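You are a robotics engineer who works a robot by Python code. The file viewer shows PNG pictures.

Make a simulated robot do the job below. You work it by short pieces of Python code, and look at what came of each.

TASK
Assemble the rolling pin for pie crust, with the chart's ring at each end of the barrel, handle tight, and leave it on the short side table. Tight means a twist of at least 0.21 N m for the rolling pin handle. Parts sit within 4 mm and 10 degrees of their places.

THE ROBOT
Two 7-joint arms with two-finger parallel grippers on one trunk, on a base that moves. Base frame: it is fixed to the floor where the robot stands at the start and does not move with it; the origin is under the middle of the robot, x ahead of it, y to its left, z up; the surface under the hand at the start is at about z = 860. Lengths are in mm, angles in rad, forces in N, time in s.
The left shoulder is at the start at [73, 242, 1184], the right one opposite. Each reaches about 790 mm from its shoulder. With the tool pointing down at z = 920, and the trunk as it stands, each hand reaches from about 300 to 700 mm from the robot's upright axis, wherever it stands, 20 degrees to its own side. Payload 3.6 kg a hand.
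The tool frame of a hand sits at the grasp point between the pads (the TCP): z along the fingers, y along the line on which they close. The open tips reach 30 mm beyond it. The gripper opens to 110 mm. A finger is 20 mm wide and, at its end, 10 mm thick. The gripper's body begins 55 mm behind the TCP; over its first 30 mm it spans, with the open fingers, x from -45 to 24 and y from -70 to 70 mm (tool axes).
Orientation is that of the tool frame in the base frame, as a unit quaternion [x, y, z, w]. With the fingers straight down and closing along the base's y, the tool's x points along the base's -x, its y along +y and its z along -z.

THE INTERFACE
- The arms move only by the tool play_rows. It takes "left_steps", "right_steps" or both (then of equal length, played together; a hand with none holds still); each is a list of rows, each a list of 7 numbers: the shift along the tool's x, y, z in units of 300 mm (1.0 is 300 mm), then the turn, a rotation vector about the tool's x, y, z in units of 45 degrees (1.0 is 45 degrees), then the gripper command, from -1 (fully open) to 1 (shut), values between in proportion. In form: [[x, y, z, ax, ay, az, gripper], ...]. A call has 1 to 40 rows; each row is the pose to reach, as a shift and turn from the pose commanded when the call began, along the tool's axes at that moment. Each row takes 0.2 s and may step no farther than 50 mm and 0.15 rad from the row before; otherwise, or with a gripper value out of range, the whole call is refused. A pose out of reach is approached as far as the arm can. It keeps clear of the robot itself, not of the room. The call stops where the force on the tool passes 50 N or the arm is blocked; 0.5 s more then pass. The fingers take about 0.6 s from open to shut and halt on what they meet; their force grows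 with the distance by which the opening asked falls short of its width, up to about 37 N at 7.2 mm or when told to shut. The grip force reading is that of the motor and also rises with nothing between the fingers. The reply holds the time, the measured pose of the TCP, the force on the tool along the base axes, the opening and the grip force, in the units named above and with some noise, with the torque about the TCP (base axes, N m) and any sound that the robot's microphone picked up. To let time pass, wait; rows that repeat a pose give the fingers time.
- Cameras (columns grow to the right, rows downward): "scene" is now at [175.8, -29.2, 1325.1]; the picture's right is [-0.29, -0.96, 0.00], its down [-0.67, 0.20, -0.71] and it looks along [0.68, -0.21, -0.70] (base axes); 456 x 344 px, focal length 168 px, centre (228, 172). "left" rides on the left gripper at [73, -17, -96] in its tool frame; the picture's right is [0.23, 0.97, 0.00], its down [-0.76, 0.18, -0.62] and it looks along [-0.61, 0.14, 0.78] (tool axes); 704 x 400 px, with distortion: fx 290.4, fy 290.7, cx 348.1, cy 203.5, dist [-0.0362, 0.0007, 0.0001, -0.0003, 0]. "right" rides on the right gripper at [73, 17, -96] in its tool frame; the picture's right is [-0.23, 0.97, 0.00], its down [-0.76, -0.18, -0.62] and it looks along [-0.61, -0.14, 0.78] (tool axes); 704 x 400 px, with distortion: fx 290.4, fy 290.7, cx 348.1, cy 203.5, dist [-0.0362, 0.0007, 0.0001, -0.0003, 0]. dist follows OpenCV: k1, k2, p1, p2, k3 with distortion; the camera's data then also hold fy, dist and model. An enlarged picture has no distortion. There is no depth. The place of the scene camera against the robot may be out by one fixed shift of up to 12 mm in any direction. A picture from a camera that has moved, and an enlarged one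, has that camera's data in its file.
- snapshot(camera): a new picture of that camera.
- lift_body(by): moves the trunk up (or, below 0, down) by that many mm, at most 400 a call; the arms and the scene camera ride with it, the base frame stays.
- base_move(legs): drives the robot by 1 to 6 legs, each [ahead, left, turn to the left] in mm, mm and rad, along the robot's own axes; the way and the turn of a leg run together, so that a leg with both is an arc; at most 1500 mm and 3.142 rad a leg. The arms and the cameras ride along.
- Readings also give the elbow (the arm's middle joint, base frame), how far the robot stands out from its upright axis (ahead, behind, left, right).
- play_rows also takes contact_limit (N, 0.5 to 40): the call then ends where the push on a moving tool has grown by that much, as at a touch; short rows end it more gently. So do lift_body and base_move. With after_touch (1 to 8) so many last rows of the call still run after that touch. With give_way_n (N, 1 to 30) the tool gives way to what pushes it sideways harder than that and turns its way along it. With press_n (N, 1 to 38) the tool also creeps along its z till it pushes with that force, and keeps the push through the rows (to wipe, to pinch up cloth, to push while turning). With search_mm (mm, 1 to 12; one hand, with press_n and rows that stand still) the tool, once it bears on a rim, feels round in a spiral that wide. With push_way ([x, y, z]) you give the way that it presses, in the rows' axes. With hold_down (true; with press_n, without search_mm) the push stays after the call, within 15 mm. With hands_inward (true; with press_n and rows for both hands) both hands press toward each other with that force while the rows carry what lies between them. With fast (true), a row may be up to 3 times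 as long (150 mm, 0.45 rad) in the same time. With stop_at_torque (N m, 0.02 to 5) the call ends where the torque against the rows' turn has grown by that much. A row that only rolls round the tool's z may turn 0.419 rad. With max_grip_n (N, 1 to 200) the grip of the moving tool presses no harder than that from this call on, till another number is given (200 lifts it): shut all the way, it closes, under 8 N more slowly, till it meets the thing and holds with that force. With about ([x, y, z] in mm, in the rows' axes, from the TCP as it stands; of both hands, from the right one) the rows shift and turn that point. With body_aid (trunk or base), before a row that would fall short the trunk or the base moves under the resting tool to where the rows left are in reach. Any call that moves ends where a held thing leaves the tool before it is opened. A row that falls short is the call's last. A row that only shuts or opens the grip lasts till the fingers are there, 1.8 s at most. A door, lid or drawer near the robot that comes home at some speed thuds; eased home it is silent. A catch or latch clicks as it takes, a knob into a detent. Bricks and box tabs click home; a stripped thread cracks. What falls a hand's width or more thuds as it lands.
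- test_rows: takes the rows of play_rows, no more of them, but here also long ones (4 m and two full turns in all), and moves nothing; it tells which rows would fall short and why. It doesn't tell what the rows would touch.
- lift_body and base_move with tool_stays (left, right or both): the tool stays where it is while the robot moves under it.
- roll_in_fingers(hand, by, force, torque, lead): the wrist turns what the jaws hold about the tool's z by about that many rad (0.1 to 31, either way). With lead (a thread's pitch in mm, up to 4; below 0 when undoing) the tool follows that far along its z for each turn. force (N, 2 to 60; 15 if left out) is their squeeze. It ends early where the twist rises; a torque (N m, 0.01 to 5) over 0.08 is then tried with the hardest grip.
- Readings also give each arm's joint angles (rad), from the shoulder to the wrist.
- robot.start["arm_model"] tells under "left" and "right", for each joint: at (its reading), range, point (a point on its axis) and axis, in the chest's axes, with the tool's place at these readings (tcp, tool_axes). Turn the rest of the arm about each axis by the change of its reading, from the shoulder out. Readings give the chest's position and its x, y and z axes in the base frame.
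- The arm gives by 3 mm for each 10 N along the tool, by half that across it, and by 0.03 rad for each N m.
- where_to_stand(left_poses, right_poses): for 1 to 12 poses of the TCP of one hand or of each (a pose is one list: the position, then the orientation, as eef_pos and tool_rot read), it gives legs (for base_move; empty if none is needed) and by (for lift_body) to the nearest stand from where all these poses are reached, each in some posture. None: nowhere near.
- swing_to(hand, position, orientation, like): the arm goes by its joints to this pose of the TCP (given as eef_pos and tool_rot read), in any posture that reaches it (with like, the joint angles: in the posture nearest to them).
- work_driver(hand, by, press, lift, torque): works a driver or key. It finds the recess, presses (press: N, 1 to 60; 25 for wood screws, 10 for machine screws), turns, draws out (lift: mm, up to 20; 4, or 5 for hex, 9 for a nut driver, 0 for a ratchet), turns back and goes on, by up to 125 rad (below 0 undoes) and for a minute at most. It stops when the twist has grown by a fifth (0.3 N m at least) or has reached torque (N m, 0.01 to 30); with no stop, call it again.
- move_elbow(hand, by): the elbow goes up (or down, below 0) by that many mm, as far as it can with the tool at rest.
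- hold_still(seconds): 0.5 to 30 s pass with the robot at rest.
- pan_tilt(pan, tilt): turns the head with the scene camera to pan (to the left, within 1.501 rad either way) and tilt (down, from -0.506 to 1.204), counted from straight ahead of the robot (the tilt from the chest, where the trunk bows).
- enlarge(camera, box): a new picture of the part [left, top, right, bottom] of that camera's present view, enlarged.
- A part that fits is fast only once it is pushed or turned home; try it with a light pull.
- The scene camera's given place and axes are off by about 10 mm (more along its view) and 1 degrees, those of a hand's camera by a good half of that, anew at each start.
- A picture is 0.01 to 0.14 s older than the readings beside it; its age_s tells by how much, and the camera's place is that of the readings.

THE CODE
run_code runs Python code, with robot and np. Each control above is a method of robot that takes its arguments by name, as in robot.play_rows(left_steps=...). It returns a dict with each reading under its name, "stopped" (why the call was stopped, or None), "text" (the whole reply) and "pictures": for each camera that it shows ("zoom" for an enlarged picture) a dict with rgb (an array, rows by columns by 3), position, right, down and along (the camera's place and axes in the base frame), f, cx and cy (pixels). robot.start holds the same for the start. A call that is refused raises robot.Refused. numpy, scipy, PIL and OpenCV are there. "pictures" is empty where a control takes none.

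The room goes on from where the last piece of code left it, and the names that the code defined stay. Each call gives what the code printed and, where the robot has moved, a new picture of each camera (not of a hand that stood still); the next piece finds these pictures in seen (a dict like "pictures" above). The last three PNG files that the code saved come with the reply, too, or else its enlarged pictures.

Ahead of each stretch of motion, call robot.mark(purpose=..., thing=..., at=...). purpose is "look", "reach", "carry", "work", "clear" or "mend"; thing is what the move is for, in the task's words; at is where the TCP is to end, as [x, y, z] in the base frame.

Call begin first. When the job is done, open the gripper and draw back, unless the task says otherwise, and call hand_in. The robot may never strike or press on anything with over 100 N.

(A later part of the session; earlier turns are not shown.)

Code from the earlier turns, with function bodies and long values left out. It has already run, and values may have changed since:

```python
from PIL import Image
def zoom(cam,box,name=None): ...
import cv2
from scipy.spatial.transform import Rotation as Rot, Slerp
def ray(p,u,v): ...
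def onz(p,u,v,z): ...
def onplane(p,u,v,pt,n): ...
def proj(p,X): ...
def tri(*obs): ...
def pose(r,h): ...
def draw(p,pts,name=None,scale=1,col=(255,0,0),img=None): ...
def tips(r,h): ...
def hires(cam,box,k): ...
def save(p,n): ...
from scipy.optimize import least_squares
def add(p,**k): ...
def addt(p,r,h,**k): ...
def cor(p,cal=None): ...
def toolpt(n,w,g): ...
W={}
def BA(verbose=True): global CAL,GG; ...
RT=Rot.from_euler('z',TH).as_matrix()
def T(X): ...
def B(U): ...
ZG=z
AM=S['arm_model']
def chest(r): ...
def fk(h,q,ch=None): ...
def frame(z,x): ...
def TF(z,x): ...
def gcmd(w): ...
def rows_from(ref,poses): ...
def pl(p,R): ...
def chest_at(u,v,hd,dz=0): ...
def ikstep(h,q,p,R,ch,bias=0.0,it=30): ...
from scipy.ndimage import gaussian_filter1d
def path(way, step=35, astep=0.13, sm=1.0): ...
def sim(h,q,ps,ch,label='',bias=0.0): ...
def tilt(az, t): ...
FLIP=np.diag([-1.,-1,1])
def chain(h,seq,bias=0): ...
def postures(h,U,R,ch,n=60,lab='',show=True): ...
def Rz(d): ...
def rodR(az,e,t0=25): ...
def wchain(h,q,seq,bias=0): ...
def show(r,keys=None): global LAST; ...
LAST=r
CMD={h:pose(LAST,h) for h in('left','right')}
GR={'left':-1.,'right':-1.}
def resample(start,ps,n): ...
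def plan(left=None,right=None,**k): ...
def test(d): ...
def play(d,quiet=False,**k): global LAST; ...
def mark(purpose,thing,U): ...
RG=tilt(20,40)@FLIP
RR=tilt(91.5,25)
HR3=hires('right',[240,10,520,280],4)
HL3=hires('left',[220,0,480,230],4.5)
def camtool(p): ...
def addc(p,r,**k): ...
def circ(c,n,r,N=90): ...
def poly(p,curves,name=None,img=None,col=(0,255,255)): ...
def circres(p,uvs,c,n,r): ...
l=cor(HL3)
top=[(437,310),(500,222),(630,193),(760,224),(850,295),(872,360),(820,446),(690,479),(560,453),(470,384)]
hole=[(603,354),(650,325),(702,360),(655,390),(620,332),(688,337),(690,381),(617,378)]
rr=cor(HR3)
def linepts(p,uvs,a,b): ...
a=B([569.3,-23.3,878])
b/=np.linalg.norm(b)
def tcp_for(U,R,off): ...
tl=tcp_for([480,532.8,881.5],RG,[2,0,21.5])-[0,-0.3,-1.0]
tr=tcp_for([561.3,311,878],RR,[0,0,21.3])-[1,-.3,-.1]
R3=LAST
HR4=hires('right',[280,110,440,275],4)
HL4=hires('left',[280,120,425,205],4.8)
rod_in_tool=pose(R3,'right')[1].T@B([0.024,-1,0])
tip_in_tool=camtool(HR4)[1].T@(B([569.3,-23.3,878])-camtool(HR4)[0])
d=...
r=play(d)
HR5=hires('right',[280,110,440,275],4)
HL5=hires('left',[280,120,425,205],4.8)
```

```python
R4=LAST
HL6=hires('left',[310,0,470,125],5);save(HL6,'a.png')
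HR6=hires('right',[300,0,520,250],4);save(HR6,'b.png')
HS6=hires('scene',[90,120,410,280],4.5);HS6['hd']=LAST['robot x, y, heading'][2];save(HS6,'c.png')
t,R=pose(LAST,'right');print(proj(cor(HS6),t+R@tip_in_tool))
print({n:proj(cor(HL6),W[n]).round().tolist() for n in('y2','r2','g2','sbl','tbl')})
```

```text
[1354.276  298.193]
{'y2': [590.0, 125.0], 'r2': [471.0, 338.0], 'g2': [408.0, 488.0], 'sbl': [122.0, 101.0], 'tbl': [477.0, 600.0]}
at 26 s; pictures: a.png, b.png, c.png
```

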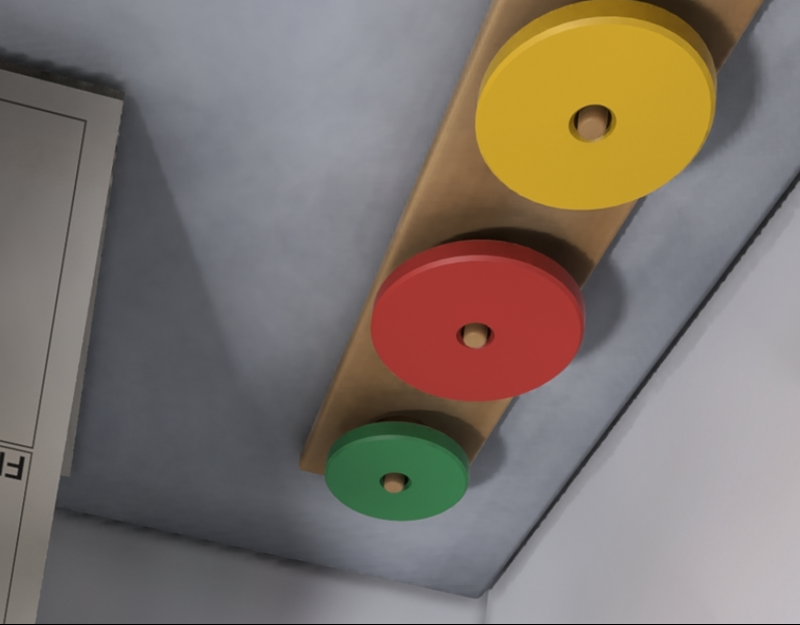

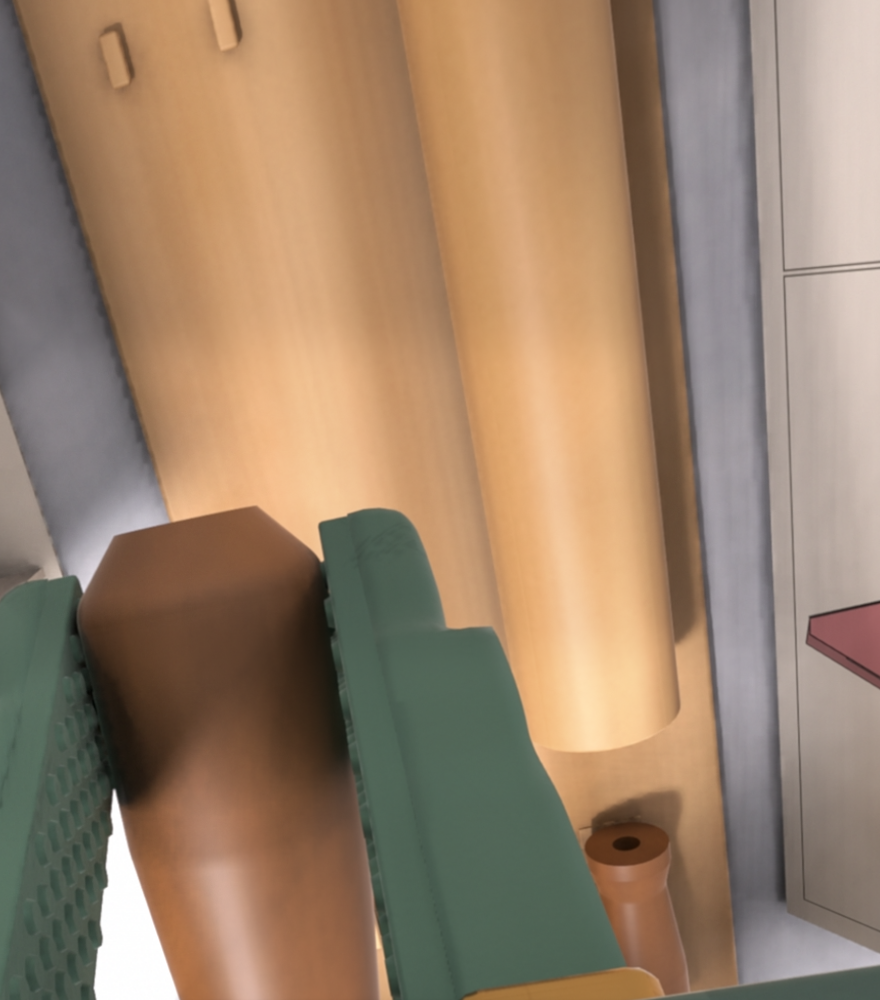

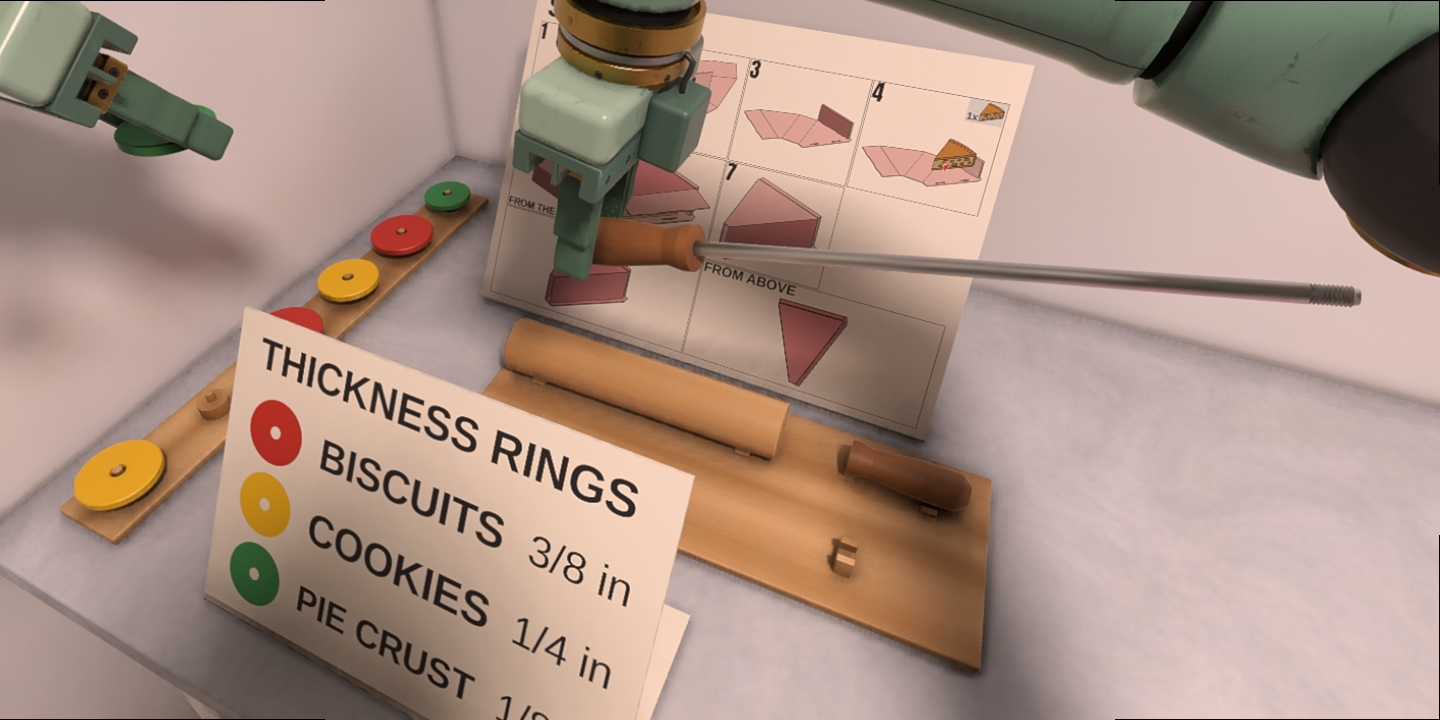

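```python
add(HL6,y2=(593,125),r2=(475,337),g2=(394,484),sbl=(123,100),tbl=(483,598))
add(HS6,y1=(118,469),y2=(348,277),r2=(401,231),g2=(447,191),hr=(276,432),hy=(264,504),hg=(254,574),ctl=(245,307),ctr=(694,477),sbl=(484,296),sbr=(923,440),bbr=(991,481),bfr=(980,669),cbb=(690,615),tbl=(457,156))
BA(False);print(T(W['g2']),T(onz(cor(HL6),395,482,884.5)),T(onz(cor(HR6),626,843,878)))
from scipy.spatial import cKDTree
def patch(a,b,c,n=25):
    a,b,c=map(lambda x:np.array(x,float),(a,b,c));s,t=np.meshgrid(np.linspace(0,1,n),np.linspace(0,1,n));return a+s.reshape(-1,1)*(b-a)+t.reshape(-1,1)*(c-a)
OB={'chart':cKDTree(patch([363,115,860],[363,416,860],[469,115,1038],40)),'slice':cKDTree(patch([697,-5,860],[697,417,860],[848,-5,1124],40))}
def spheres(h,q,ch):
    P,R,pts,ax=fk(h,q,ch);o=[];sg=1 if h=='left' else -1
    kn=pts[5]+sg*ax[5]*70
    for t in np.linspace(0.2,1,5): o.append((pts[1]+t*(pts[3]-pts[1]),58,'upper'))
    for t in np.linspace(0.15,1,6): o.append((pts[3]+t*(kn-pts[3]),45,'fore'))
    o.append((pts[5],58,'wrist'));o.append((P+R@[0,0,-125],45,'flange'));o.append((P+R@[84,-sg*20,-110],26,'cam'));o.append((P+R@[-28,0,-76],25,'motor'))
    for y in(-45,-15,15,45): o.append((P+R@[0,y,-76],30,'body'))
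    return [(RT.T@c,r,n) for c,r,n in o]
def clear(h,q,ch):
    best={}
    for c,r,n in spheres(h,q,ch):
        ds={k:t.query(c)[0]-r for k,t in OB.items()};ds['wall']=600-c[1]-r
        if c[0]>320-r: ds['table']=c[2]-860-r
        for k,v in ds.items():
            if k not in best or v<best[k][0]: best[k]=(round(v),n)
    return best
def sim(h,q,ps,ch,label='',bias=0.0):
    worst=0;best={};lo,hi=np.array(AM[h]['range']).T;mm=9;dq=0
    for i,(p,R,g) in enumerate(ps):
        q0=np.array(q);q,e,pts=ikstep(h,q,p,R,ch,bias);worst=max(worst,e);mm=min(mm,np.minimum(q-lo,hi-q).min());dq=max(dq,np.abs(q-q0).max())
        for k,v in clear(h,q,ch).items():
            if k not in best or v[0]<best[k][0]: best[k]=v+(i,)
    print(h,label,len(ps),'err %.3f m %.2f dq %.2f'%(worst,mm,dq),q.round(2),'elb',T(pts[3]).round(),{k:v for k,v in best.items() if v[0]<50});return q
def test(d):
    for h,ps in d.items(): sim(h,LAST[h+'_joint angles'],ps,chest(LAST))
    print(robot.test_rows(**{h+'_steps':rows_from(CMD[h],ps) for h,ps in d.items()})['text'])
def under(az,t): return tilt(az,t)@FLIP
def full(ch,A,z0,az=-75,bt=15,bv=200):
    A=np.array([*A,0.]);Rh=rodR(-258,90);zt=z0+333
    wchain('right',LAST['right_joint angles'],[('hold',ch,[(A+[45,0,z0+110],rodR(-180,60)),(tcp_for(A+[0,0,z0],Rh,[0,0,22]),Rh)])])
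    Rr=under(az,40);rp=lambda z:(tcp_for(A+[0,0,z],Rr,[2,0,21.5]),Rr)
    Rb=under(az,90-bt);bp=lambda z:(tcp_for(A+[0,0,z],Rb,[0,0,12]),Rb);Rp=tilt(91.5,bt);hb=338-bv
    R2_=under(15,40);t2=tcp_for([808,533,881.5],R2_,[2,0,21.5]);Rq=tilt(91.5,0)
    return wchain('left',LAST['left_joint angles'],[('tip',ch,[(A+[-20,110,zt+50],under(-60,40)),rp(zt+20)]),('down',ch,[rp(z0+100)]),
     ('prebarrel',ch,[(A+[-20,100,z0+140],under(az,35)),([632,bv-20,1080],Rp),([632,bv-15,970],Rp)]),('barrel',ch,[([632,bv,898],Rp)]),
     ('btip',ch,[([625,bv,1130],Rp),(A+[0,110,zt+hb+10],under(az,65)),bp(zt+hb+15)]),('bdown',ch,[bp(z0+76+hb)]),
     ('pre2',ch,[(A+[-20,110,z0+76+hb],Rb),([640,400,1190],under(-10,50)),([750,520,1080],R2_),(t2+[0,0,55],R2_)]),('ring2',ch,[(t2,R2_)]),
     ('tip',ch,[(t2+[0,0,55],R2_),([750,520,1080],R2_),([640,400,1220],under(-10,40)),(A+[-20,110,zt+50],under(-60,40)),rp(zt+20)]),
     ('handle',ch,[(A+[0,120,zt+30],Rr),([660,120,1130],Rq),([647,-10,1000],Rq),([647,-10,899],Rq)])])
full(chest_at(80,70,np.radians(-10)),(520,-10),990);
```

```text
[805.6 531.9 887.5] [807.9 532.5 884.5] [645.2  44.2 878. ]
right hold 25 err 0.001 m 0.16 dq 0.24 [ 1.05  0.5  -0.91  1.59 -1.6   1.56  1.55] elb [ 320. -349. 1020.] {}
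left tip 16 err 0.001 m 0.33 dq 0.09 [ 2.14  0.38 -1.01  1.56  2.46 -1.9   0.87] elb [ 474.  340. 1318.] {'wall': (32, 'upper', 0)}
left down 12 err 0.001 m 0.40 dq 0.09 [ 1.52  0.55 -1.1   2.11  1.82 -1.57  0.84] elb [ 491.  386. 1140.] {'chart': (46, 'upper', 11)}
left prebarrel 17 err 0.001 m 0.31 dq 0.12 [ 1.59  0.57 -1.47  1.56  2.22 -2.33  0.46] elb [ 492.  388. 1149.] {'chart': (47, 'upper', 0)}
left barrel 7 err 0.000 m 0.54 dq 0.07 [ 1.4   0.59 -1.41  1.53  1.98 -2.21  0.34] elb [ 479.  395. 1100.] {'chart': (4, 'upper', 6), 'slice': (42, 'body', 6)}
left btip 25 err 0.001 m 0.07 dq 0.12 [ 2.17  0.51 -0.96  1.62  2.13 -1.23  0.63] elb [ 461.  382. 1322.] {'chart': (6, 'upper', 0), 'slice': (43, 'body', 0)}
left bdown 12 err 0.001 m 0.24 dq 0.11 [ 1.54  0.77 -1.09  2.27  1.37 -0.82  0.74] elb [ 466.  449. 1154.] {}
left pre2 26 err 0.001 m 0.09 dq 0.13 [ 1.29  1.11 -1.18  1.18  1.29 -1.05  0.91] elb [ 392.  531. 1125.] {'slice': (30, 'body', 25), 'wall': (-53, 'upper', 10)}
left ring2 6 err 0.000 m 1.06 dq 0.05 [ 1.21  1.06 -1.21  1.1   1.22 -0.9   0.89] elb [ 396.  522. 1105.] {'chart': (43, 'fore', 5), 'slice': (27, 'body', 2), 'wall': (9, 'body', 0), 'table': (44, 'cam', 5)}
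left tip 29 err 0.001 m 0.31 dq 0.10 [ 2.06  0.33 -0.9   1.56  2.44 -2.03  0.95] elb [ 483.  325. 1302.] {'chart': (44, 'fore', 0), 'slice': (27, 'body', 0), 'wall': (-34, 'upper', 10), 'table': (45, 'cam', 0)}
left handle 23 err 0.001 m 0.20 dq 0.12 [ 1.28  0.01 -1.06  1.01  1.66 -2.13  0.2 ] elb [ 475.  221. 1064.] {'chart': (-32, 'upper', 22), 'slice': (32, 'body', 22)}
at 26 s; pictures: none, as the robot has not moved
```

```python
def raise_elbow(h,q,ch,by):
    P,Rt,pts,ax=fk(h,q,ch);Rt=Rot.from_matrix(Rt).as_matrix();z1=pts[3][2]+by
    for i in range(200):
        P_,_,pts,ax=fk(h,q,ch)
        if (z1-pts[3][2])*np.sign(by)<=0: break
        J=np.vstack([np.cross(ax,P_-pts).T/300,ax.T]);n=np.linalg.svd(J)[2][-1]
        if (fk(h,q+n*1e-3,ch)[2][3][2]-pts[3][2])*by<0: n=-n
        q=ikstep(h,q+n*0.02,P,Rt,ch)[0]
    return q
def full(ch,A,z0,az=-75,bt=15,bv=200,eb=0):
    A=np.array([*A,0.]);Rh=rodR(-262,90);zt=z0+333
    wchain('right',LAST['right_joint angles'],[('hold',ch,[(A+[25,0,z0+110],rodR(-180,60)),(tcp_for(A+[0,0,z0],Rh,[0,0,22]),Rh)])])
    Rr=under(az,40);rp=lambda z:(tcp_for(A+[0,0,z],Rr,[2,0,21.5]),Rr)
    Rb=under(az,90-bt);bp=lambda z:(tcp_for(A+[0,0,z],Rb,[0,0,12]),Rb);Rp=tilt(91.5,bt);hb=338-bv
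    R2_=under(15,40);t2=tcp_for([808,533,881.5],R2_,[2,0,21.5]);Rq=tilt(91.5,20)
    q=np.array(LAST['left_joint angles'])
    if eb: q=raise_elbow('left',q,ch,eb)
    return wchain('left',q,[('tip',ch,[(A+[-20,110,zt+50],under(-60,40)),rp(zt+20)]),('down',ch,[rp(z0+100)]),
     ('prebarrel',ch,[(A+[-20,100,z0+140],under(az,35)),([632,bv-20,1080],Rp),([632,bv-15,970],Rp)]),('barrel',ch,[([632,bv,898],Rp)]),
     ('btip',ch,[([625,bv,1130],tilt(91.5,0)),(A+[0,110,zt+hb+10],under(az,65)),bp(zt+hb+15)]),('bdown',ch,[bp(z0+76+hb)]),
     ('pre2',ch,[(A+[0,90,z0+76+hb],Rb),([690,180,1200],under(-45,45)),([750,400,1190],under(0,40)),([775,515,1120],R2_),(t2+[0,0,55],R2_)]),('ring2',ch,[(t2,R2_)]),
     ('tip',ch,[(t2+[0,0,55],R2_),([775,515,1120],R2_),([720,380,1240],under(-5,40)),(A+[20,110,zt+50],under(-60,40)),rp(zt+20)]),
     ('handle',ch,[(A+[0,90,zt+30],Rr),([660,140,1130],tilt(91.5,-10)),([647,-10,1000],Rq),([647,-10,899],Rq)]),
     ('htip',ch,[([647,-10,1000],Rq),([660,140,1130],tilt(91.5,-10)),(A+[0,90,zt+80],under(az,70)),(A+[0,20,zt+80],under(az,70))]),
     ('screw',ch,[(A+[0,0,zt+85],under(az,0))])])
full(chest_at(82,20,np.radians(-14),100),(480,-90),990);print()
full(chest_at(82,20,np.radians(-14),100),(480,-90),990,eb=70);
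```

```text
right hold 25 err 0.000 m 0.42 dq 0.12 [ 0.89  0.56 -1.03  1.59 -1.56  1.4   1.4 ] elb [ 254. -421. 1089.] {}
left tip 15 err 0.001 m 0.31 dq 0.09 [ 1.97  0.48 -1.06  1.98  2.21 -1.72  1.08] elb [ 509.  286. 1368.] {}
left down 12 err 0.001 m 0.23 dq 0.11 [ 1.31  0.57 -1.26  2.27  1.42 -1.48  0.99] elb [ 498.  315. 1182.] {}
left prebarrel 17 err 0.001 m 0.10 dq 0.13 [ 1.37  0.79 -1.48  1.64  1.89 -2.05  0.25] elb [ 480.  376. 1202.] {}
left barrel 7 err 0.000 m 0.82 dq 0.06 [ 1.21  0.77 -1.47  1.52  1.68 -1.86  0.1 ] elb [ 468.  373. 1166.] {'slice': (42, 'body', 6)}
left btip 26 err 0.001 m 0.36 dq 0.15 [ 1.99  0.62 -0.96  2.08  1.77 -1.16  0.99] elb [ 497.  332. 1371.] {'slice': (43, 'body', 0)}
left bdown 12 err 0.001 m 0.06 dq 0.13 [ 1.21  0.76 -1.15  2.45  0.85 -0.89  0.99] elb [ 472.  373. 1175.] {}
left pre2 30 err 0.032 m 0.00 dq 0.15 [ 1.2   1.14 -1.42  0.9   1.44 -0.6   0.63] elb [ 412.  466. 1208.] {'slice': (30, 'body', 29), 'wall': (9, 'body', 29)}
left ring2 6 err 0.001 m 0.64 dq 0.08 [ 1.1   1.   -1.4   0.67  1.55 -0.47  0.42] elb [ 427.  437. 1175.] {'slice': (27, 'body', 2), 'wall': (9, 'body', 0), 'table': (44, 'cam', 5)}
left tip 32 err 0.000 m 0.34 dq 0.12 [ 1.99  0.49 -1.09  1.98  2.21 -1.69  1.06] elb [ 507.  290. 1374.] {'slice': (27, 'body', 0), 'wall': (9, 'body', 0), 'table': (45, 'cam', 0)}
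left handle 24 err 0.001 m 0.40 dq 0.14 [ 1.31  0.04 -1.53  0.81  1.74 -1.98  0.18] elb [ 487.  151. 1160.] {'slice': (36, 'body', 23)}
left htip 25 err 0.001 m 0.23 dq 0.14 [ 1.73  0.62 -0.85  2.23  1.72 -1.32  1.02] elb [ 510.  329. 1305.] {'slice': (37, 'body', 0)}
left screw 14 err 0.299 m 0.00 dq 0.14 [ 2.47  0.19 -1.58  1.22  2.86 -2.16  0.89] elb [ 465.  196. 1463.] {}

right hold 25 err 0.000 m 0.42 dq 0.12 [ 0.89  0.56 -1.03  1.59 -1.56  1.4   1.4 ] elb [ 254. -421. 1089.] {}
left tip 15 err 0.001 m 0.31 dq 0.08 [ 2.35  0.57 -1.51  1.98  2.28 -1.26  0.81] elb [ 464.  323. 1448.] {}
left down 12 err 0.001 m 0.23 dq 0.14 [ 1.85  0.59 -1.81  2.27  1.29 -0.98  1.11] elb [ 514.  315. 1311.] {}
left prebarrel 17 err 0.001 m 0.10 dq 0.17 [ 1.85  0.69 -2.18  1.64  1.98 -1.52  0.08] elb [ 504.  350. 1299.] {}
left barrel 7 err 0.000 m 0.38 dq 0.05 [ 1.68  0.67 -2.19  1.52  1.84 -1.38  0.02] elb [ 505.  344. 1255.] {'slice': (42, 'body', 6)}
left btip 26 err 0.001 m 0.29 dq 0.15 [ 2.65  0.74 -1.74  2.08  1.91 -0.5   0.75] elb [ 407.  383. 1480.] {'slice': (43, 'body', 0)}
left bdown 12 err 0.001 m 0.06 dq 0.30 [ 1.78  0.81 -1.75  2.45  0.39 -0.68  1.56] elb [ 491.  379. 1293.] {}
left pre2 30 err 0.033 m 0.00 dq 0.29 [ 1.75  1.02 -2.53  0.9   1.98 -0.25  0.51] elb [ 446.  443. 1264.] {'slice': (30, 'body', 29), 'wall': (9, 'body', 29)}
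left ring2 6 err 0.001 m 0.03 dq 0.24 [ 1.5   0.91 -2.49  0.68  2.63 -0.19 -0.06] elb [ 459.  416. 1216.] {'slice': (27, 'body', 2), 'wall': (9, 'body', 0), 'table': (44, 'cam', 5)}
left tip 32 err 0.001 m 0.00 dq 0.33 [ 2.95  0.41 -2.22  1.98  2.84 -0.71  0.12] elb [ 347.  308. 1556.] {'slice': (27, 'body', 0), 'wall': (9, 'body', 0), 'table': (45, 'cam', 0)}
left handle 24 err 0.001 m 0.00 dq 0.16 [ 1.67 -0.15 -2.57  0.81  2.53 -1.39 -0.1 ] elb [ 493.  102. 1245.] {'slice': (36, 'body', 23)}
left htip 25 err 0.001 m 0.00 dq 0.17 [ 2.97  0.63 -2.27  2.23  2.07 -0.08  0.44] elb [ 351.  373. 1528.] {'slice': (37, 'body', 0)}
left screw 14 err 0.324 m 0.00 dq 0.41 [ 2.55  0.17 -1.71  1.23  2.86 -2.11  0.83] elb [ 455.  200. 1478.] {}
at 26 s; pictures: none, as the robot has not moved
```

```python
def sync(r):
    global LAST
    LAST=r
    for h in CMD: CMD[h]=pose(r,h)
mark('carry','green ring and rod',[500,-110,1000])
r=robot.base_move(legs=[[15,66,-0.663]]);print(r['stopped'])
r=robot.lift_body(by=80);sync(r);show(r)
A=np.array([500,-90,0.]);z0=990
full(chest(r),A[:2],z0);
```

```text
None
t 29.9 stopped: None
left T [ 683.3  154.7 1249.6] z [ 0.494 -0.403 -0.77 ] x [-0.601  0.482 -0.637] w 50.2 37.6 F [1.2, -0.1, -0.3] [-0.01, 0.02, 0.0] 
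    q [1.583, 0.956, -1.047, 1.791, 1.88, -1.656, 0.86] elb [ 439.5  443.  1264.4]
right T [ 613.3  -78.9 1188.7] z [ 0.112  0.133 -0.985] x [0.644 0.745 0.174] w 26.7 37.3 F [0.7, 0.1, -1.9] [0.07, -0.05, 0.01] 
    q [1.972, 0.094, -1.726, 1.117, -1.738, 1.712, -0.62] elb [ 363.6 -284.3 1357.4]
base [82.7 32.3] -13.8 chest [115.4, -8.0, 1267.3] out [608.0, 314.0, 558.0, 312.0]
right hold 25 err 0.000 m 0.31 dq 0.14 [ 1.19  0.59 -1.44  1.41 -1.11  1.28  1.22] elb [ 278. -413. 1145.] {}
left tip 15 err 0.001 m 0.48 dq 0.09 [ 1.89  0.38 -1.04  1.76  2.2  -1.78  0.96] elb [ 490.  281. 1348.] {}
left down 12 err 0.001 m 0.43 dq 0.09 [ 1.26  0.49 -1.18  2.08  1.51 -1.5   0.85] elb [ 480.  315. 1165.] {}
left prebarrel 17 err 0.001 m 0.28 dq 0.12 [ 1.32  0.69 -1.43  1.52  1.93 -2.13  0.25] elb [ 469.  372. 1185.] {}
left barrel 7 err 0.000 m 0.74 dq 0.06 [ 1.17  0.67 -1.4   1.42  1.72 -1.95  0.09] elb [ 456.  370. 1147.] {'slice': (42, 'body', 6)}
left btip 26 err 0.001 m 0.37 dq 0.13 [ 1.86  0.49 -0.89  1.87  1.79 -1.24  0.84] elb [ 487.  316. 1342.] {'slice': (43, 'body', 0)}
left bdown 12 err 0.001 m 0.24 dq 0.10 [ 1.13  0.65 -1.03  2.27  1.04 -0.91  0.77] elb [ 458.  366. 1146.] {}
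left pre2 29 err 0.001 m 0.16 dq 0.12 [ 1.11  1.06 -1.23  0.86  1.36 -0.74  0.65] elb [ 402.  473. 1182.] {'slice': (30, 'body', 28), 'wall': (9, 'body', 28)}
left ring2 6 err 0.001 m 0.60 dq 0.08 [ 1.04  0.93 -1.22  0.64  1.42 -0.59  0.47] elb [ 416.  444. 1154.] {'chart': (45, 'fore', 5), 'slice': (27, 'body', 2), 'wall': (9, 'body', 0), 'table': (44, 'cam', 5)}
left tip 32 err 0.000 m 0.51 dq 0.12 [ 1.88  0.38 -1.03  1.76  2.2  -1.79  0.96] elb [ 490.  280. 1347.] {'chart': (46, 'fore', 0), 'slice': (27, 'body', 0), 'wall': (9, 'body', 0), 'table': (45, 'cam', 0)}
left handle 24 err 0.001 m 0.23 dq 0.17 [ 1.29 -0.17 -1.46  0.4   1.66 -1.92 -0.06] elb [ 444.  112. 1161.] {'slice': (36, 'body', 23)}
left htip 25 err 0.001 m 0.24 dq 0.17 [ 1.57  0.44 -0.72  2.02  1.73 -1.47  0.89] elb [ 499.  302. 1264.] {'slice': (37, 'body', 0)}
left screw 14 err 0.296 m 0.00 dq 0.16 [ 2.39 -0.01 -1.63  0.84  2.86 -2.36  0.81] elb [ 423.  164. 1449.] {}
at 30 s; pictures: scene, right, left
```

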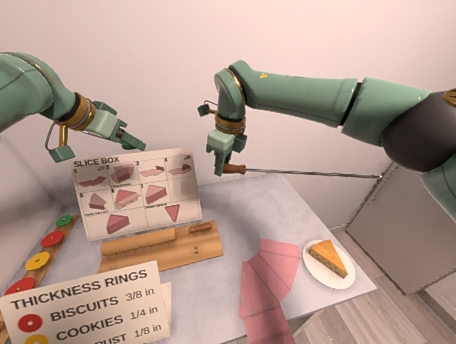

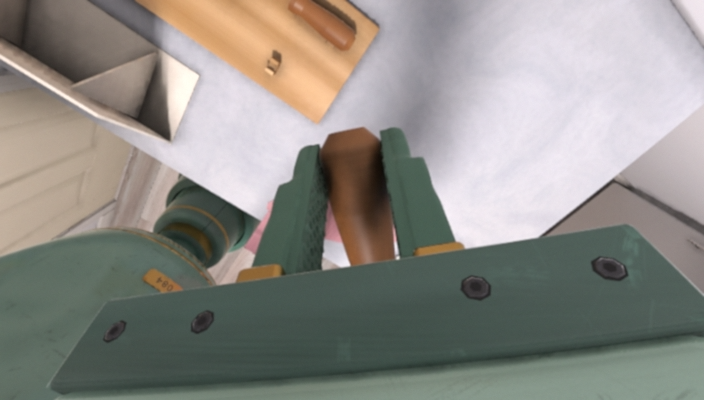

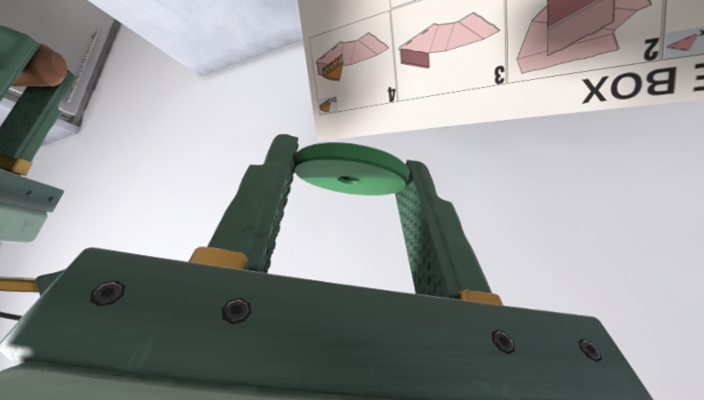

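```python
def selfcheck(d,h='right',a=np.array([0,0,22.]),b=None):
    b=tip_in_tool if b is None else b
    qs={k:np.array(LAST[k+'_joint angles']) for k in('left','right')};ch=chest(LAST);x,y,hd=LAST['robot x, y, heading'];Rb=Rot.from_euler('z',hd).as_matrix();out=[]
    for i in range(len(d[h])):
        for k in d: qs[k]=ikstep(k,qs[k],*d[k][i][:2],ch)[0]
        p,R,_=d[h][i];pts=np.array([p+R@(a+t*(b-a)) for t in np.linspace(0.3,1,12)]);pt=pts@RT
        m={k:min((round(np.linalg.norm(pt-c,axis=1).min()-r),n) for c,r,n in spheres(k,qs[k],ch) if k!=h or n in('upper','fore')) for k in qs}
        rb=(pts-[x,y,0])@Rb;cz=ch[0][2]
        dc=np.linalg.norm(np.maximum(0,np.stack([rb[:,0]-165,np.abs(rb[:,1])-250,np.abs(rb[:,2]-cz+80)-150],1)),axis=1).min();dh=np.linalg.norm(rb-[90,0,cz+180],axis=1).min()-125
        out.append((i,m['right'],m['left'],round(dc),round(dh)))
    for j in range(1,5): print(min(out,key=lambda o:o[j]))
Rh=rodR(-262,90);zt=z0+333
Rr=under(-75,40)
d=plan(right=[([600,-80,1130],rodR(-170,35),None),([560,-85,1070],rodR(-205,60),None),(tcp_for(A+[0,0,z0],Rh,[0,0,22]),Rh,None)],
       left=[(A+[40,170,zt+60],under(-58,40),None),(tcp_for(A+[0,0,zt+30],Rr,[2,0,21.5]),Rr,None)])
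test(d);selfcheck(d)
for i in range(len(d['left'])-8,len(d['left'])):
    p,R,_=d['right'][i];p2,R2_,_=d['left'][i];print(T(p+R@tip_in_tool),T(p2+R2_@[2,0,21.5]))
```

```text
left  25 err 0.001 m 0.52 dq 0.05 [ 1.92  0.38 -1.05  1.73  2.23 -1.78  0.95] elb [ 487.  281. 1358.] {}
right  25 err 0.001 m 0.24 dq 0.17 [ 1.14  0.58 -1.36  1.41 -1.19  1.32  1.24] elb [ 274. -411. 1135.] {}
every row is in reach
(5, (-1, 'upper'), (279, 'body'), 138, 191)
(18, (200, 'fore'), (69, 'body'), 215, 185)
(8, (45, 'upper'), (260, 'body'), 109, 119)
(10, (85, 'upper'), (221, 'body'), 113, 102)
[ 445.6  -23.4 1342.4] [ 521.   -18.4 1358.5]
[ 458.   -32.7 1340.8] [ 515.4  -37.5 1357. ]
[ 469.8  -44.3 1338.1] [ 509.9  -56.1 1355.6]
[ 480.7  -58.  1334.3] [ 506.   -69.5 1354.6]
[ 489.7  -72.6 1329.7] [ 502.8  -80.4 1353.7]
[ 495.4  -84.  1325.7] [ 501.1  -86.3 1353.3]
[ 497.7  -89.2 1323.8] [ 500.3  -88.9 1353.1]
[ 498.1  -90.2 1323.4] [ 500.  -90. 1353.]
at 30 s; pictures: scene
```

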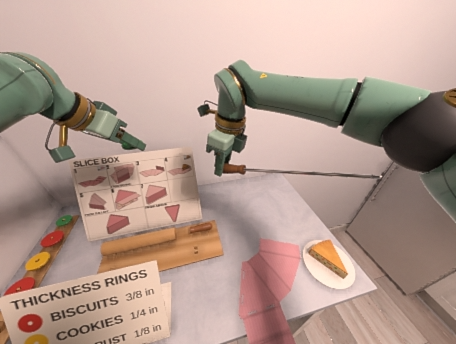

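```python
dr=plan(right=[([635,-60,1150],rodR(-172,15),None),([590,-75,1085],rodR(-205,52),None),(tcp_for(A+[2,0,z0],Rh,[0,0,22]),Rh,None)])['right']
dl=plan(left=[(A+[70,200,zt+60],under(-58,40),None),(A+[5,70,zt+85],Rr,None),(tcp_for(A+[0,0,zt+22],Rr,[2,0,21.5]),Rr,None)],step=15)['left']
print(len(dr),len(dl));n=len(dr)+4
d={'right':dr+[dr[-1]]*4,'left':resample((*CMD['left'],GR['left']),dl,n)}
test(d);selfcheck(d)
for i in range(n-14,n,2):
    p,R,_=d['right'][i];p2,R2_,_=d['left'][i];print(T(p+R@tip_in_tool),T(p2+R2_@[2,0,21.5]))
```

```text
26 31
right  30 err 0.001 m 0.19 dq 0.17 [ 1.11  0.57 -1.32  1.4  -1.24  1.35  1.25] elb [ 274. -408. 1129.] {}
left  30 err 0.001 m 0.46 dq 0.04 [ 1.91  0.39 -1.06  1.75  2.21 -1.76  0.94] elb [ 488.  284. 1354.] {}
every row is in reach
(3, (50, 'upper'), (287, 'body'), 175, 264)
(29, (208, 'fore'), (86, 'body'), 270, 242)
(9, (115, 'upper'), (268, 'body'), 89, 127)
(11, (126, 'upper'), (234, 'body'), 101, 109)
[ 422.7   10.4 1337.5] [ 552.8   53.7 1373.9]
[ 448.2   -5.7 1340.8] [ 538.5   26.3 1379.2]
[ 472.4  -32.9 1338.6] [ 524.2   -1.2 1384.4]
[ 492.   -68.4 1330.4] [ 511.4  -28.1 1386.3]
[ 499.7  -89.  1323.8] [ 505.2  -53.1 1373.6]
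[ 500.1  -90.2 1323.4] [ 501.9  -76.7 1355.4]
[ 500.1  -90.2 1323.4] [ 500.1  -89.2 1345.6]
at 30 s; pictures: scene
```

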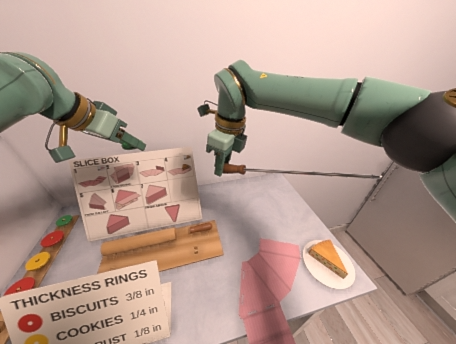

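```python
mark('carry','green ring onto the rod',A+[0,0,zt+38])
r=play(d)
def hs(box,k):
    p=hires('scene',box,k);p['hd']=LAST['robot x, y, heading'][2];return p
def snap(cam):
    p=robot.snapshot(camera=cam)['pictures'][cam];p['cam']=cam;p['hd']=LAST['robot x, y, heading'][2];return p
def around(cam,U,w,h,k):
    p=snap(cam);u,v=proj(cor(p),B(U));H,Wd=p['rgb'].shape[:2];l=int(np.clip(u-w/2,0,Wd-w));t=int(np.clip(v-h/2,0,H-h))
    q=hires(cam,[l,t,l+w,t+h],k);q['hd']=p['hd'];return q
SA=around('scene',A+[0,0,zt+10],76,57,12);save(SA,'a.png')
LA=around('left',A+[0,0,zt-5],160,190,5);save(LA,'b.png')
SB=around('scene',A+[0,0,1190],120,220,4.5);save(SB,'c.png')
```

```text
right off [-1.5  1.2  1.4] [-0.005 -0.004  0.003]
left off [-1.7  0.6 -1.4] [ 0.001 -0.007  0.004]
t 36.0 stopped: None
left T [ 495.1  -77.5 1361.4] z [ 0.174 -0.619 -0.766] x [-0.196  0.74  -0.643] w 50.2 37.2 F [0.3, 0.1, -0.3] [0.01, -0.02, -0.02] 
    q [1.911, 0.398, -1.07, 1.772, 2.203, -1.747, 0.948] elb [ 485.3  288.  1358.4]
right T [ 503.3 -108.5 1000.7] z [-0.127  0.895 -0.428] x [ 0.064 -0.423 -0.904] w 26.7 37.2 F [0.4, 0.3, -1.2] [0.02, 0.02, 0.01] 
    q [1.122, 0.572, -1.328, 1.407, -1.232, 1.335, 1.257] elb [ 271.9 -407.9 1135. ]
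base [82.6 32.3] -13.8 chest [114.4, -8.9, 1268.4] out [562.0, 314.0, 409.0, 460.0]
  >> left joints allow a turn about the tool's z of: [4.538, -2.793]
  >> right joints allow a turn about the tool's z of: [2.443, -4.189]
at 36 s; pictures: scene, right, left, a.png, b.png, c.png
```

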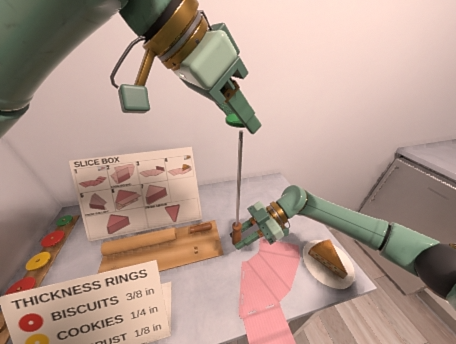

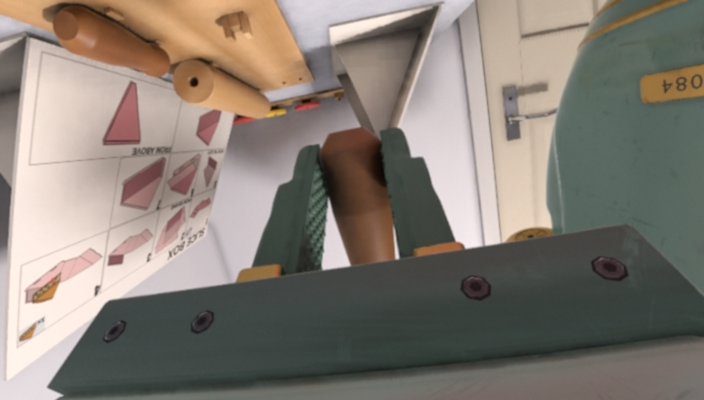

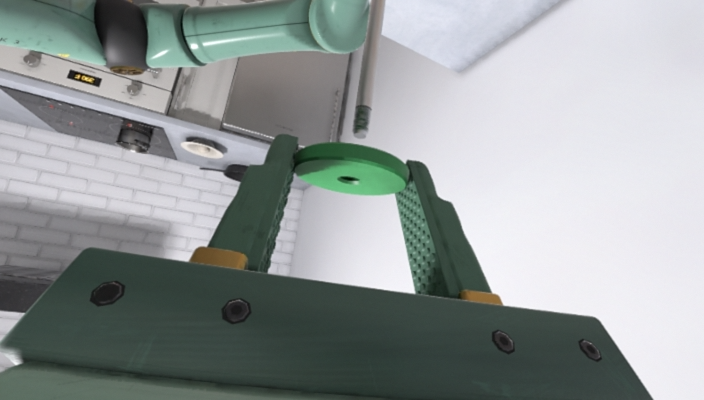

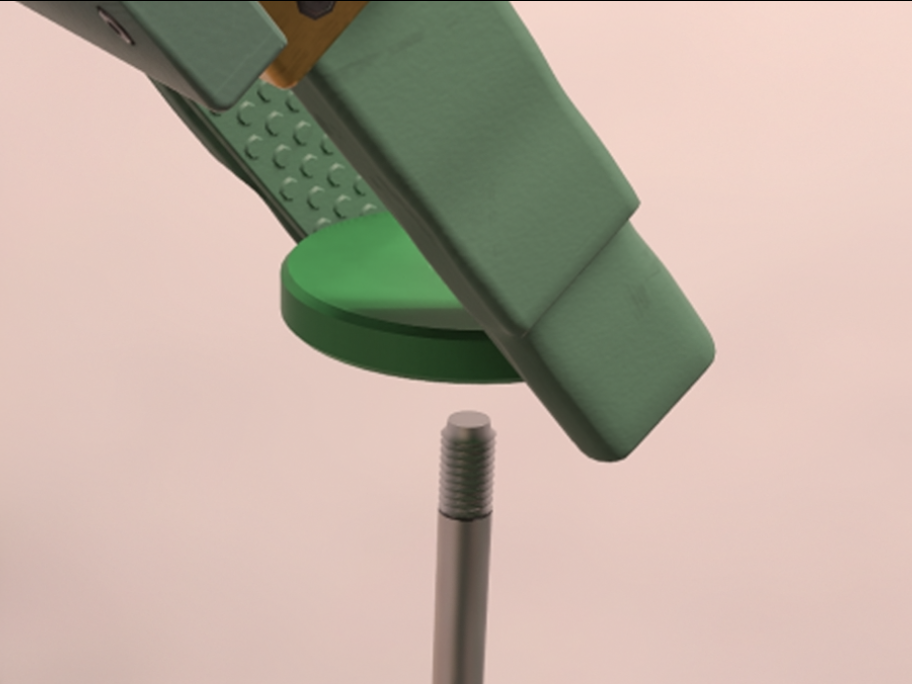

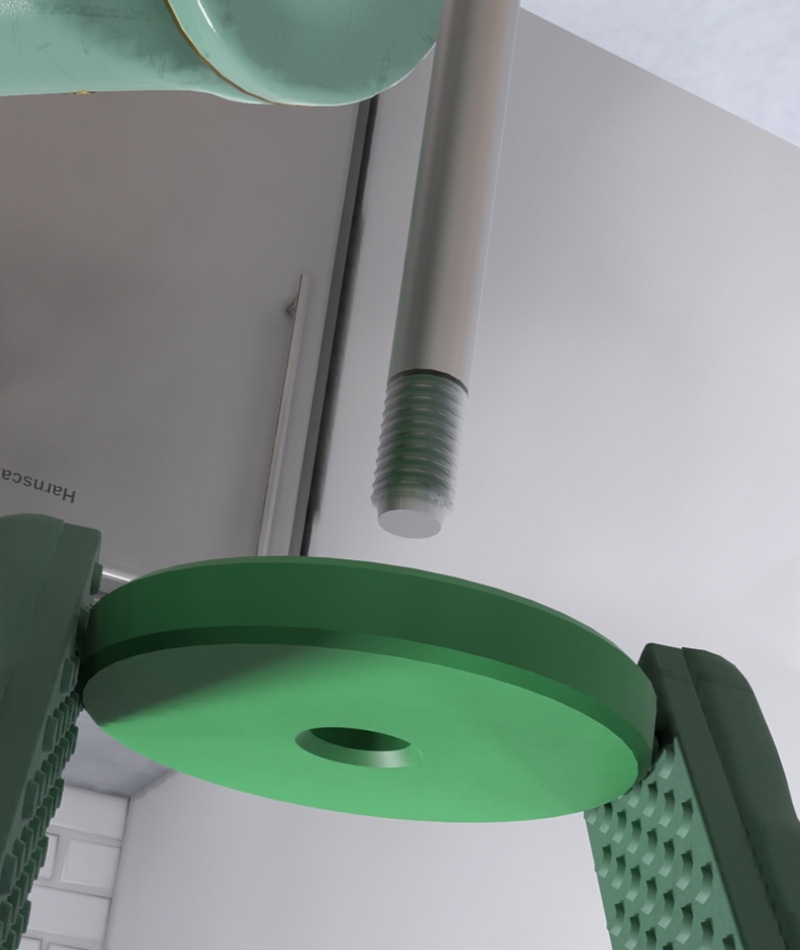

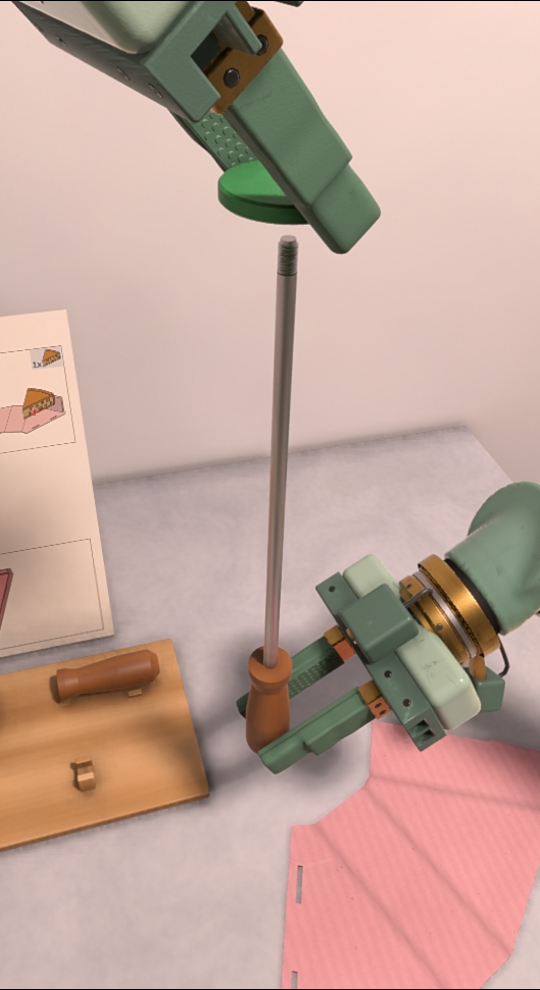

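```python
from scipy.ndimage import map_coordinates, gaussian_filter
def snapedge(p,uvs,curve,rad=6):
    # move rough points to the strongest colour edge along the curve's normal
    im=gaussian_filter(p['rgb'].astype(float),(1,1,0));q=proj(p,curve);out=[]
    for uv in uvs:
        i=min(np.argmin(np.linalg.norm(q-uv,axis=1)),len(q)-2);t=q[i+1]-q[i];t/=np.linalg.norm(t);n=np.array([-t[1],t[0]]);s=np.arange(-rad,rad+.01,.25)
        v=sum(np.stack([map_coordinates(im[...,c],[uv[1]+s*n[1]+k*t[1],uv[0]+s*n[0]+k*t[0]],order=1) for c in range(3)],1) for k in(-2,0,2))
        g=gaussian_filter1d(np.linalg.norm(np.gradient(v,axis=0),axis=1),2);out.append(np.array(uv)+n*s[np.argmax(g)])
    return np.array(out)
def nrm(a,b): n=B([a,b,1.]);return n/np.linalg.norm(n)
l=cor(LA);s=cor(SA)
top=[(83,700),(110,662),(180,645),(280,643),(400,655),(520,685),(605,728),(637,772),(605,805),(490,822),(350,808),(220,778),(120,740)]
hole=[(296,740),(320,728),(365,728),(405,738),(385,767),(330,758),(423,756)]
f=lambda x:np.concatenate([circres(l,top,B(x[:3]),nrm(*x[3:5]),24.68),circres(l,hole,B(x[:3]),nrm(*x[3:5]),x[5])])
x=least_squares(f,[499,-90,1347,0,0,5.7]).x
top=snapedge(l,top,circ(B(x[:3]),nrm(*x[3:5]),24.68,360),3);s_=least_squares(f,x);x=s_.x;print(x,np.abs(s_.fun).max())
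cL=B(x[:3]);nR=nrm(*x[3:5]);t,R=camtool(LA);print('ring top centre in tool',R.T@(cL-t),R.T@nR)
stop=[(285,272),(300,245),(340,221),(378,212),(300,298),(345,318),(410,328),(470,331)];sbot=[(300,341),(350,365),(420,380),(500,384)]
e1,e2=s['right'],np.cross(ray(s,450,270)[1],s['right'])
g=lambda y:np.concatenate([circres(s,stop,cL+y[0]*e1+y[1]*e2,nR,24.68),circres(s,[(281,285)],cL+y[0]*e1+y[1]*e2-nR*1.5,nR,25.68),circres(s,sbot,cL+y[0]*e1+y[1]*e2-nR*y[2],nR,25.4)])
s_=least_squares(g,[0,0,7]);y=s_.x;print(y,s_.fun.round(1));cS=cL+y[0]*e1+y[1]*e2
ring,e=tri((l,*proj(l,cL)),(s,*proj(s,cS)));tip,e_=tri((l,410,524),(s,469,419));print(T(ring),e,T(tip),e_,'tip-ring',(RT.T@(tip-ring)).round(2))
sb=cor(SB);print('rod foot',T(onz(sb,271,663,tip[2]-265)),'tip',T(onz(sb,289,239,tip[2])))
t,R=pose(LAST,'right');print(T(t+R@tip_in_tool),T(t+R@[0,0,22]))
poly(s,[circ(cS,nR,24.68),circ(cS-nR*y[2],nR,25.4),np.array([cS,cS-nR*40])],'a.png');poly(l,[circ(cL,nR,24.68),circ(cL,nR,x[5]),np.array([cL,cL-nR*60])],'b.png');
```

```text
[ 498.602  -88.367 1345.693    0.003   -0.008    5.78 ] 2.0106089406354535
ring top centre in tool [ 0.544  0.019 18.426] [-0.65   0.006 -0.76 ]
[0.493 0.208 6.375] [-0.3 -2.   3.6  4.4  4.7  4.1  0.2 -1.2 -2.9 -2.  -0.8  0.5  1.9]
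[ 498.8  -89.  1345.4] [0.1, 0.1] [ 502.   -91.7 1321.7] [0.1, 0.1] tip-ring [  3.17  -2.73 -23.69]
rod foot [ 499.6  -92.8 1056.7] tip [ 501.4  -91.8 1321.7]
[ 497.3  -87.3 1324.7] [500.5 -88.9 991.3]
at 36 s; pictures: a.png, b.png
```

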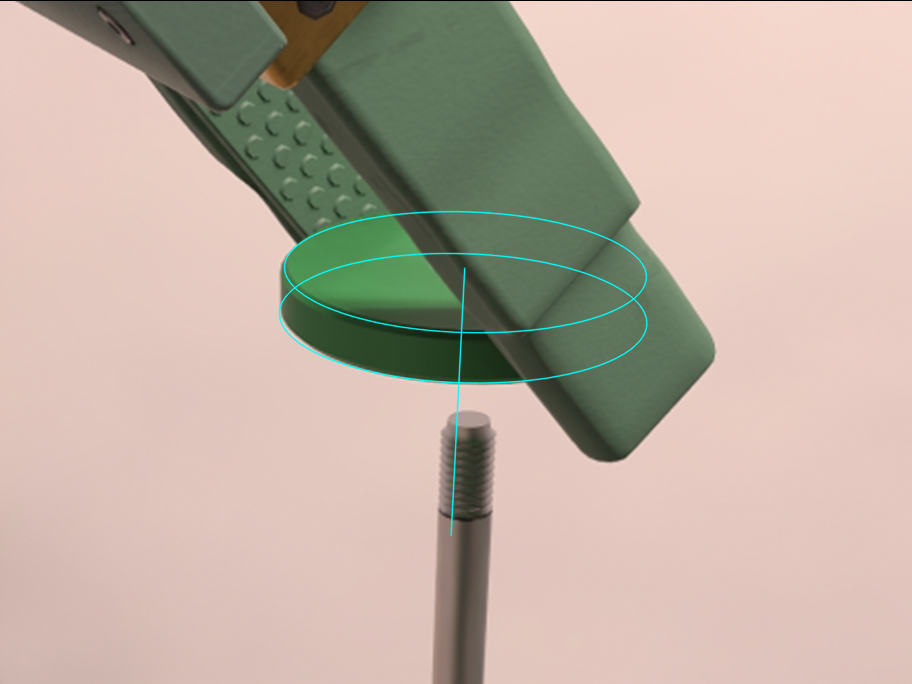

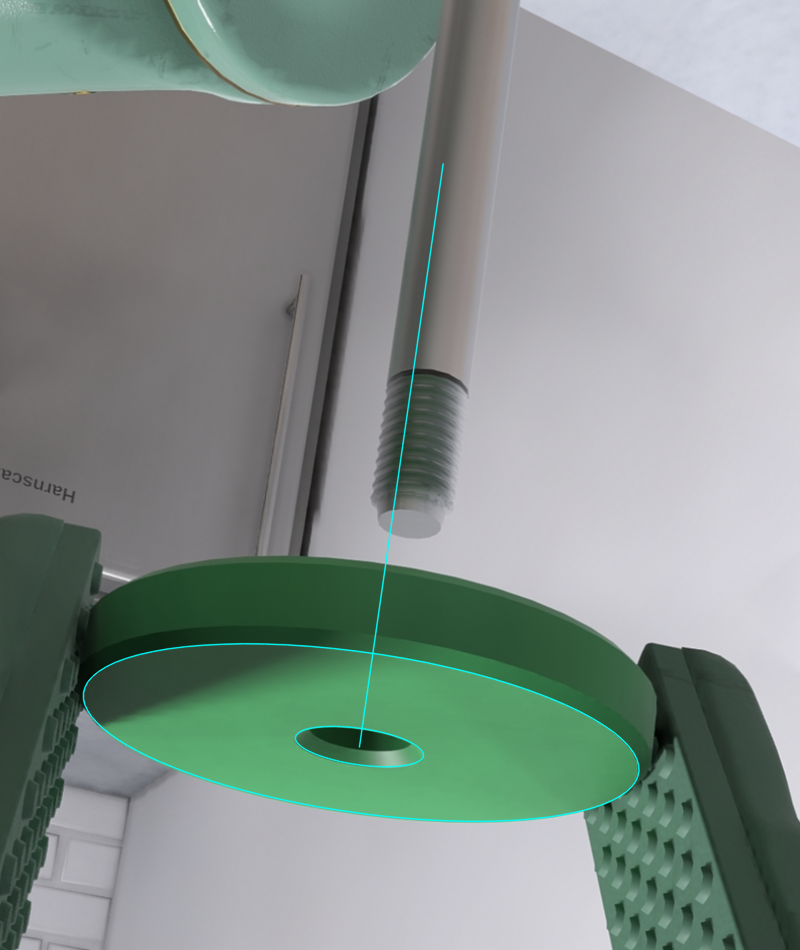

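```python
def cur(h): return RT.T@CMD[h][0]
TIP=RT.T@tip; RING_CMD=(cur('left')+[3.2,-2.7,0],Rr)
c=RING_CMD[0]
d=plan(left=[(c+[0,0,-6],None,None),(c+[0,0,-48],None,None)],step=8,sm=0.5)
r=play(d,contact_limit=3)
LB=hires('left',[270,0,450,260],4);save(LB,'a.png')
SA=around('scene',TIP+[0,0,-20],76,57,10);save(SA,'b.png')
```

```text
left off [-3.1 -0.2 -0.4] [ 0.001 -0.007  0.004]
t 38.6 stopped: None
left T [ 496.9  -81.  1314.4] z [ 0.174 -0.619 -0.766] x [-0.196  0.74  -0.643] w 50.2 36.6 F [0.1, 0.1, -0.3] [-0.03, -0.03, 0.0] 
    q [1.806, 0.422, -1.098, 1.868, 2.079, -1.677, 0.946] elb [ 491.9  293.7 1325.1]
right T [ 503.3 -108.5 1000.6] z [-0.127  0.896 -0.425] x [ 0.062 -0.421 -0.905] w 26.7 37.1 F [0.3, 0.6, -1.4] [-0.04, 0.01, -0.02] 
    q [1.121, 0.572, -1.328, 1.405, -1.232, 1.337, 1.255] elb [ 273.6 -408.9 1132.9]
base [82.6 32.3] -13.8 chest [114.5, -8.8, 1268.4] out [562.0, 314.0, 414.0, 460.0]
  >> left joints allow a turn about the tool's z of: [4.538, -2.967]
at 39 s; pictures: scene, left, a.png, b.png
```

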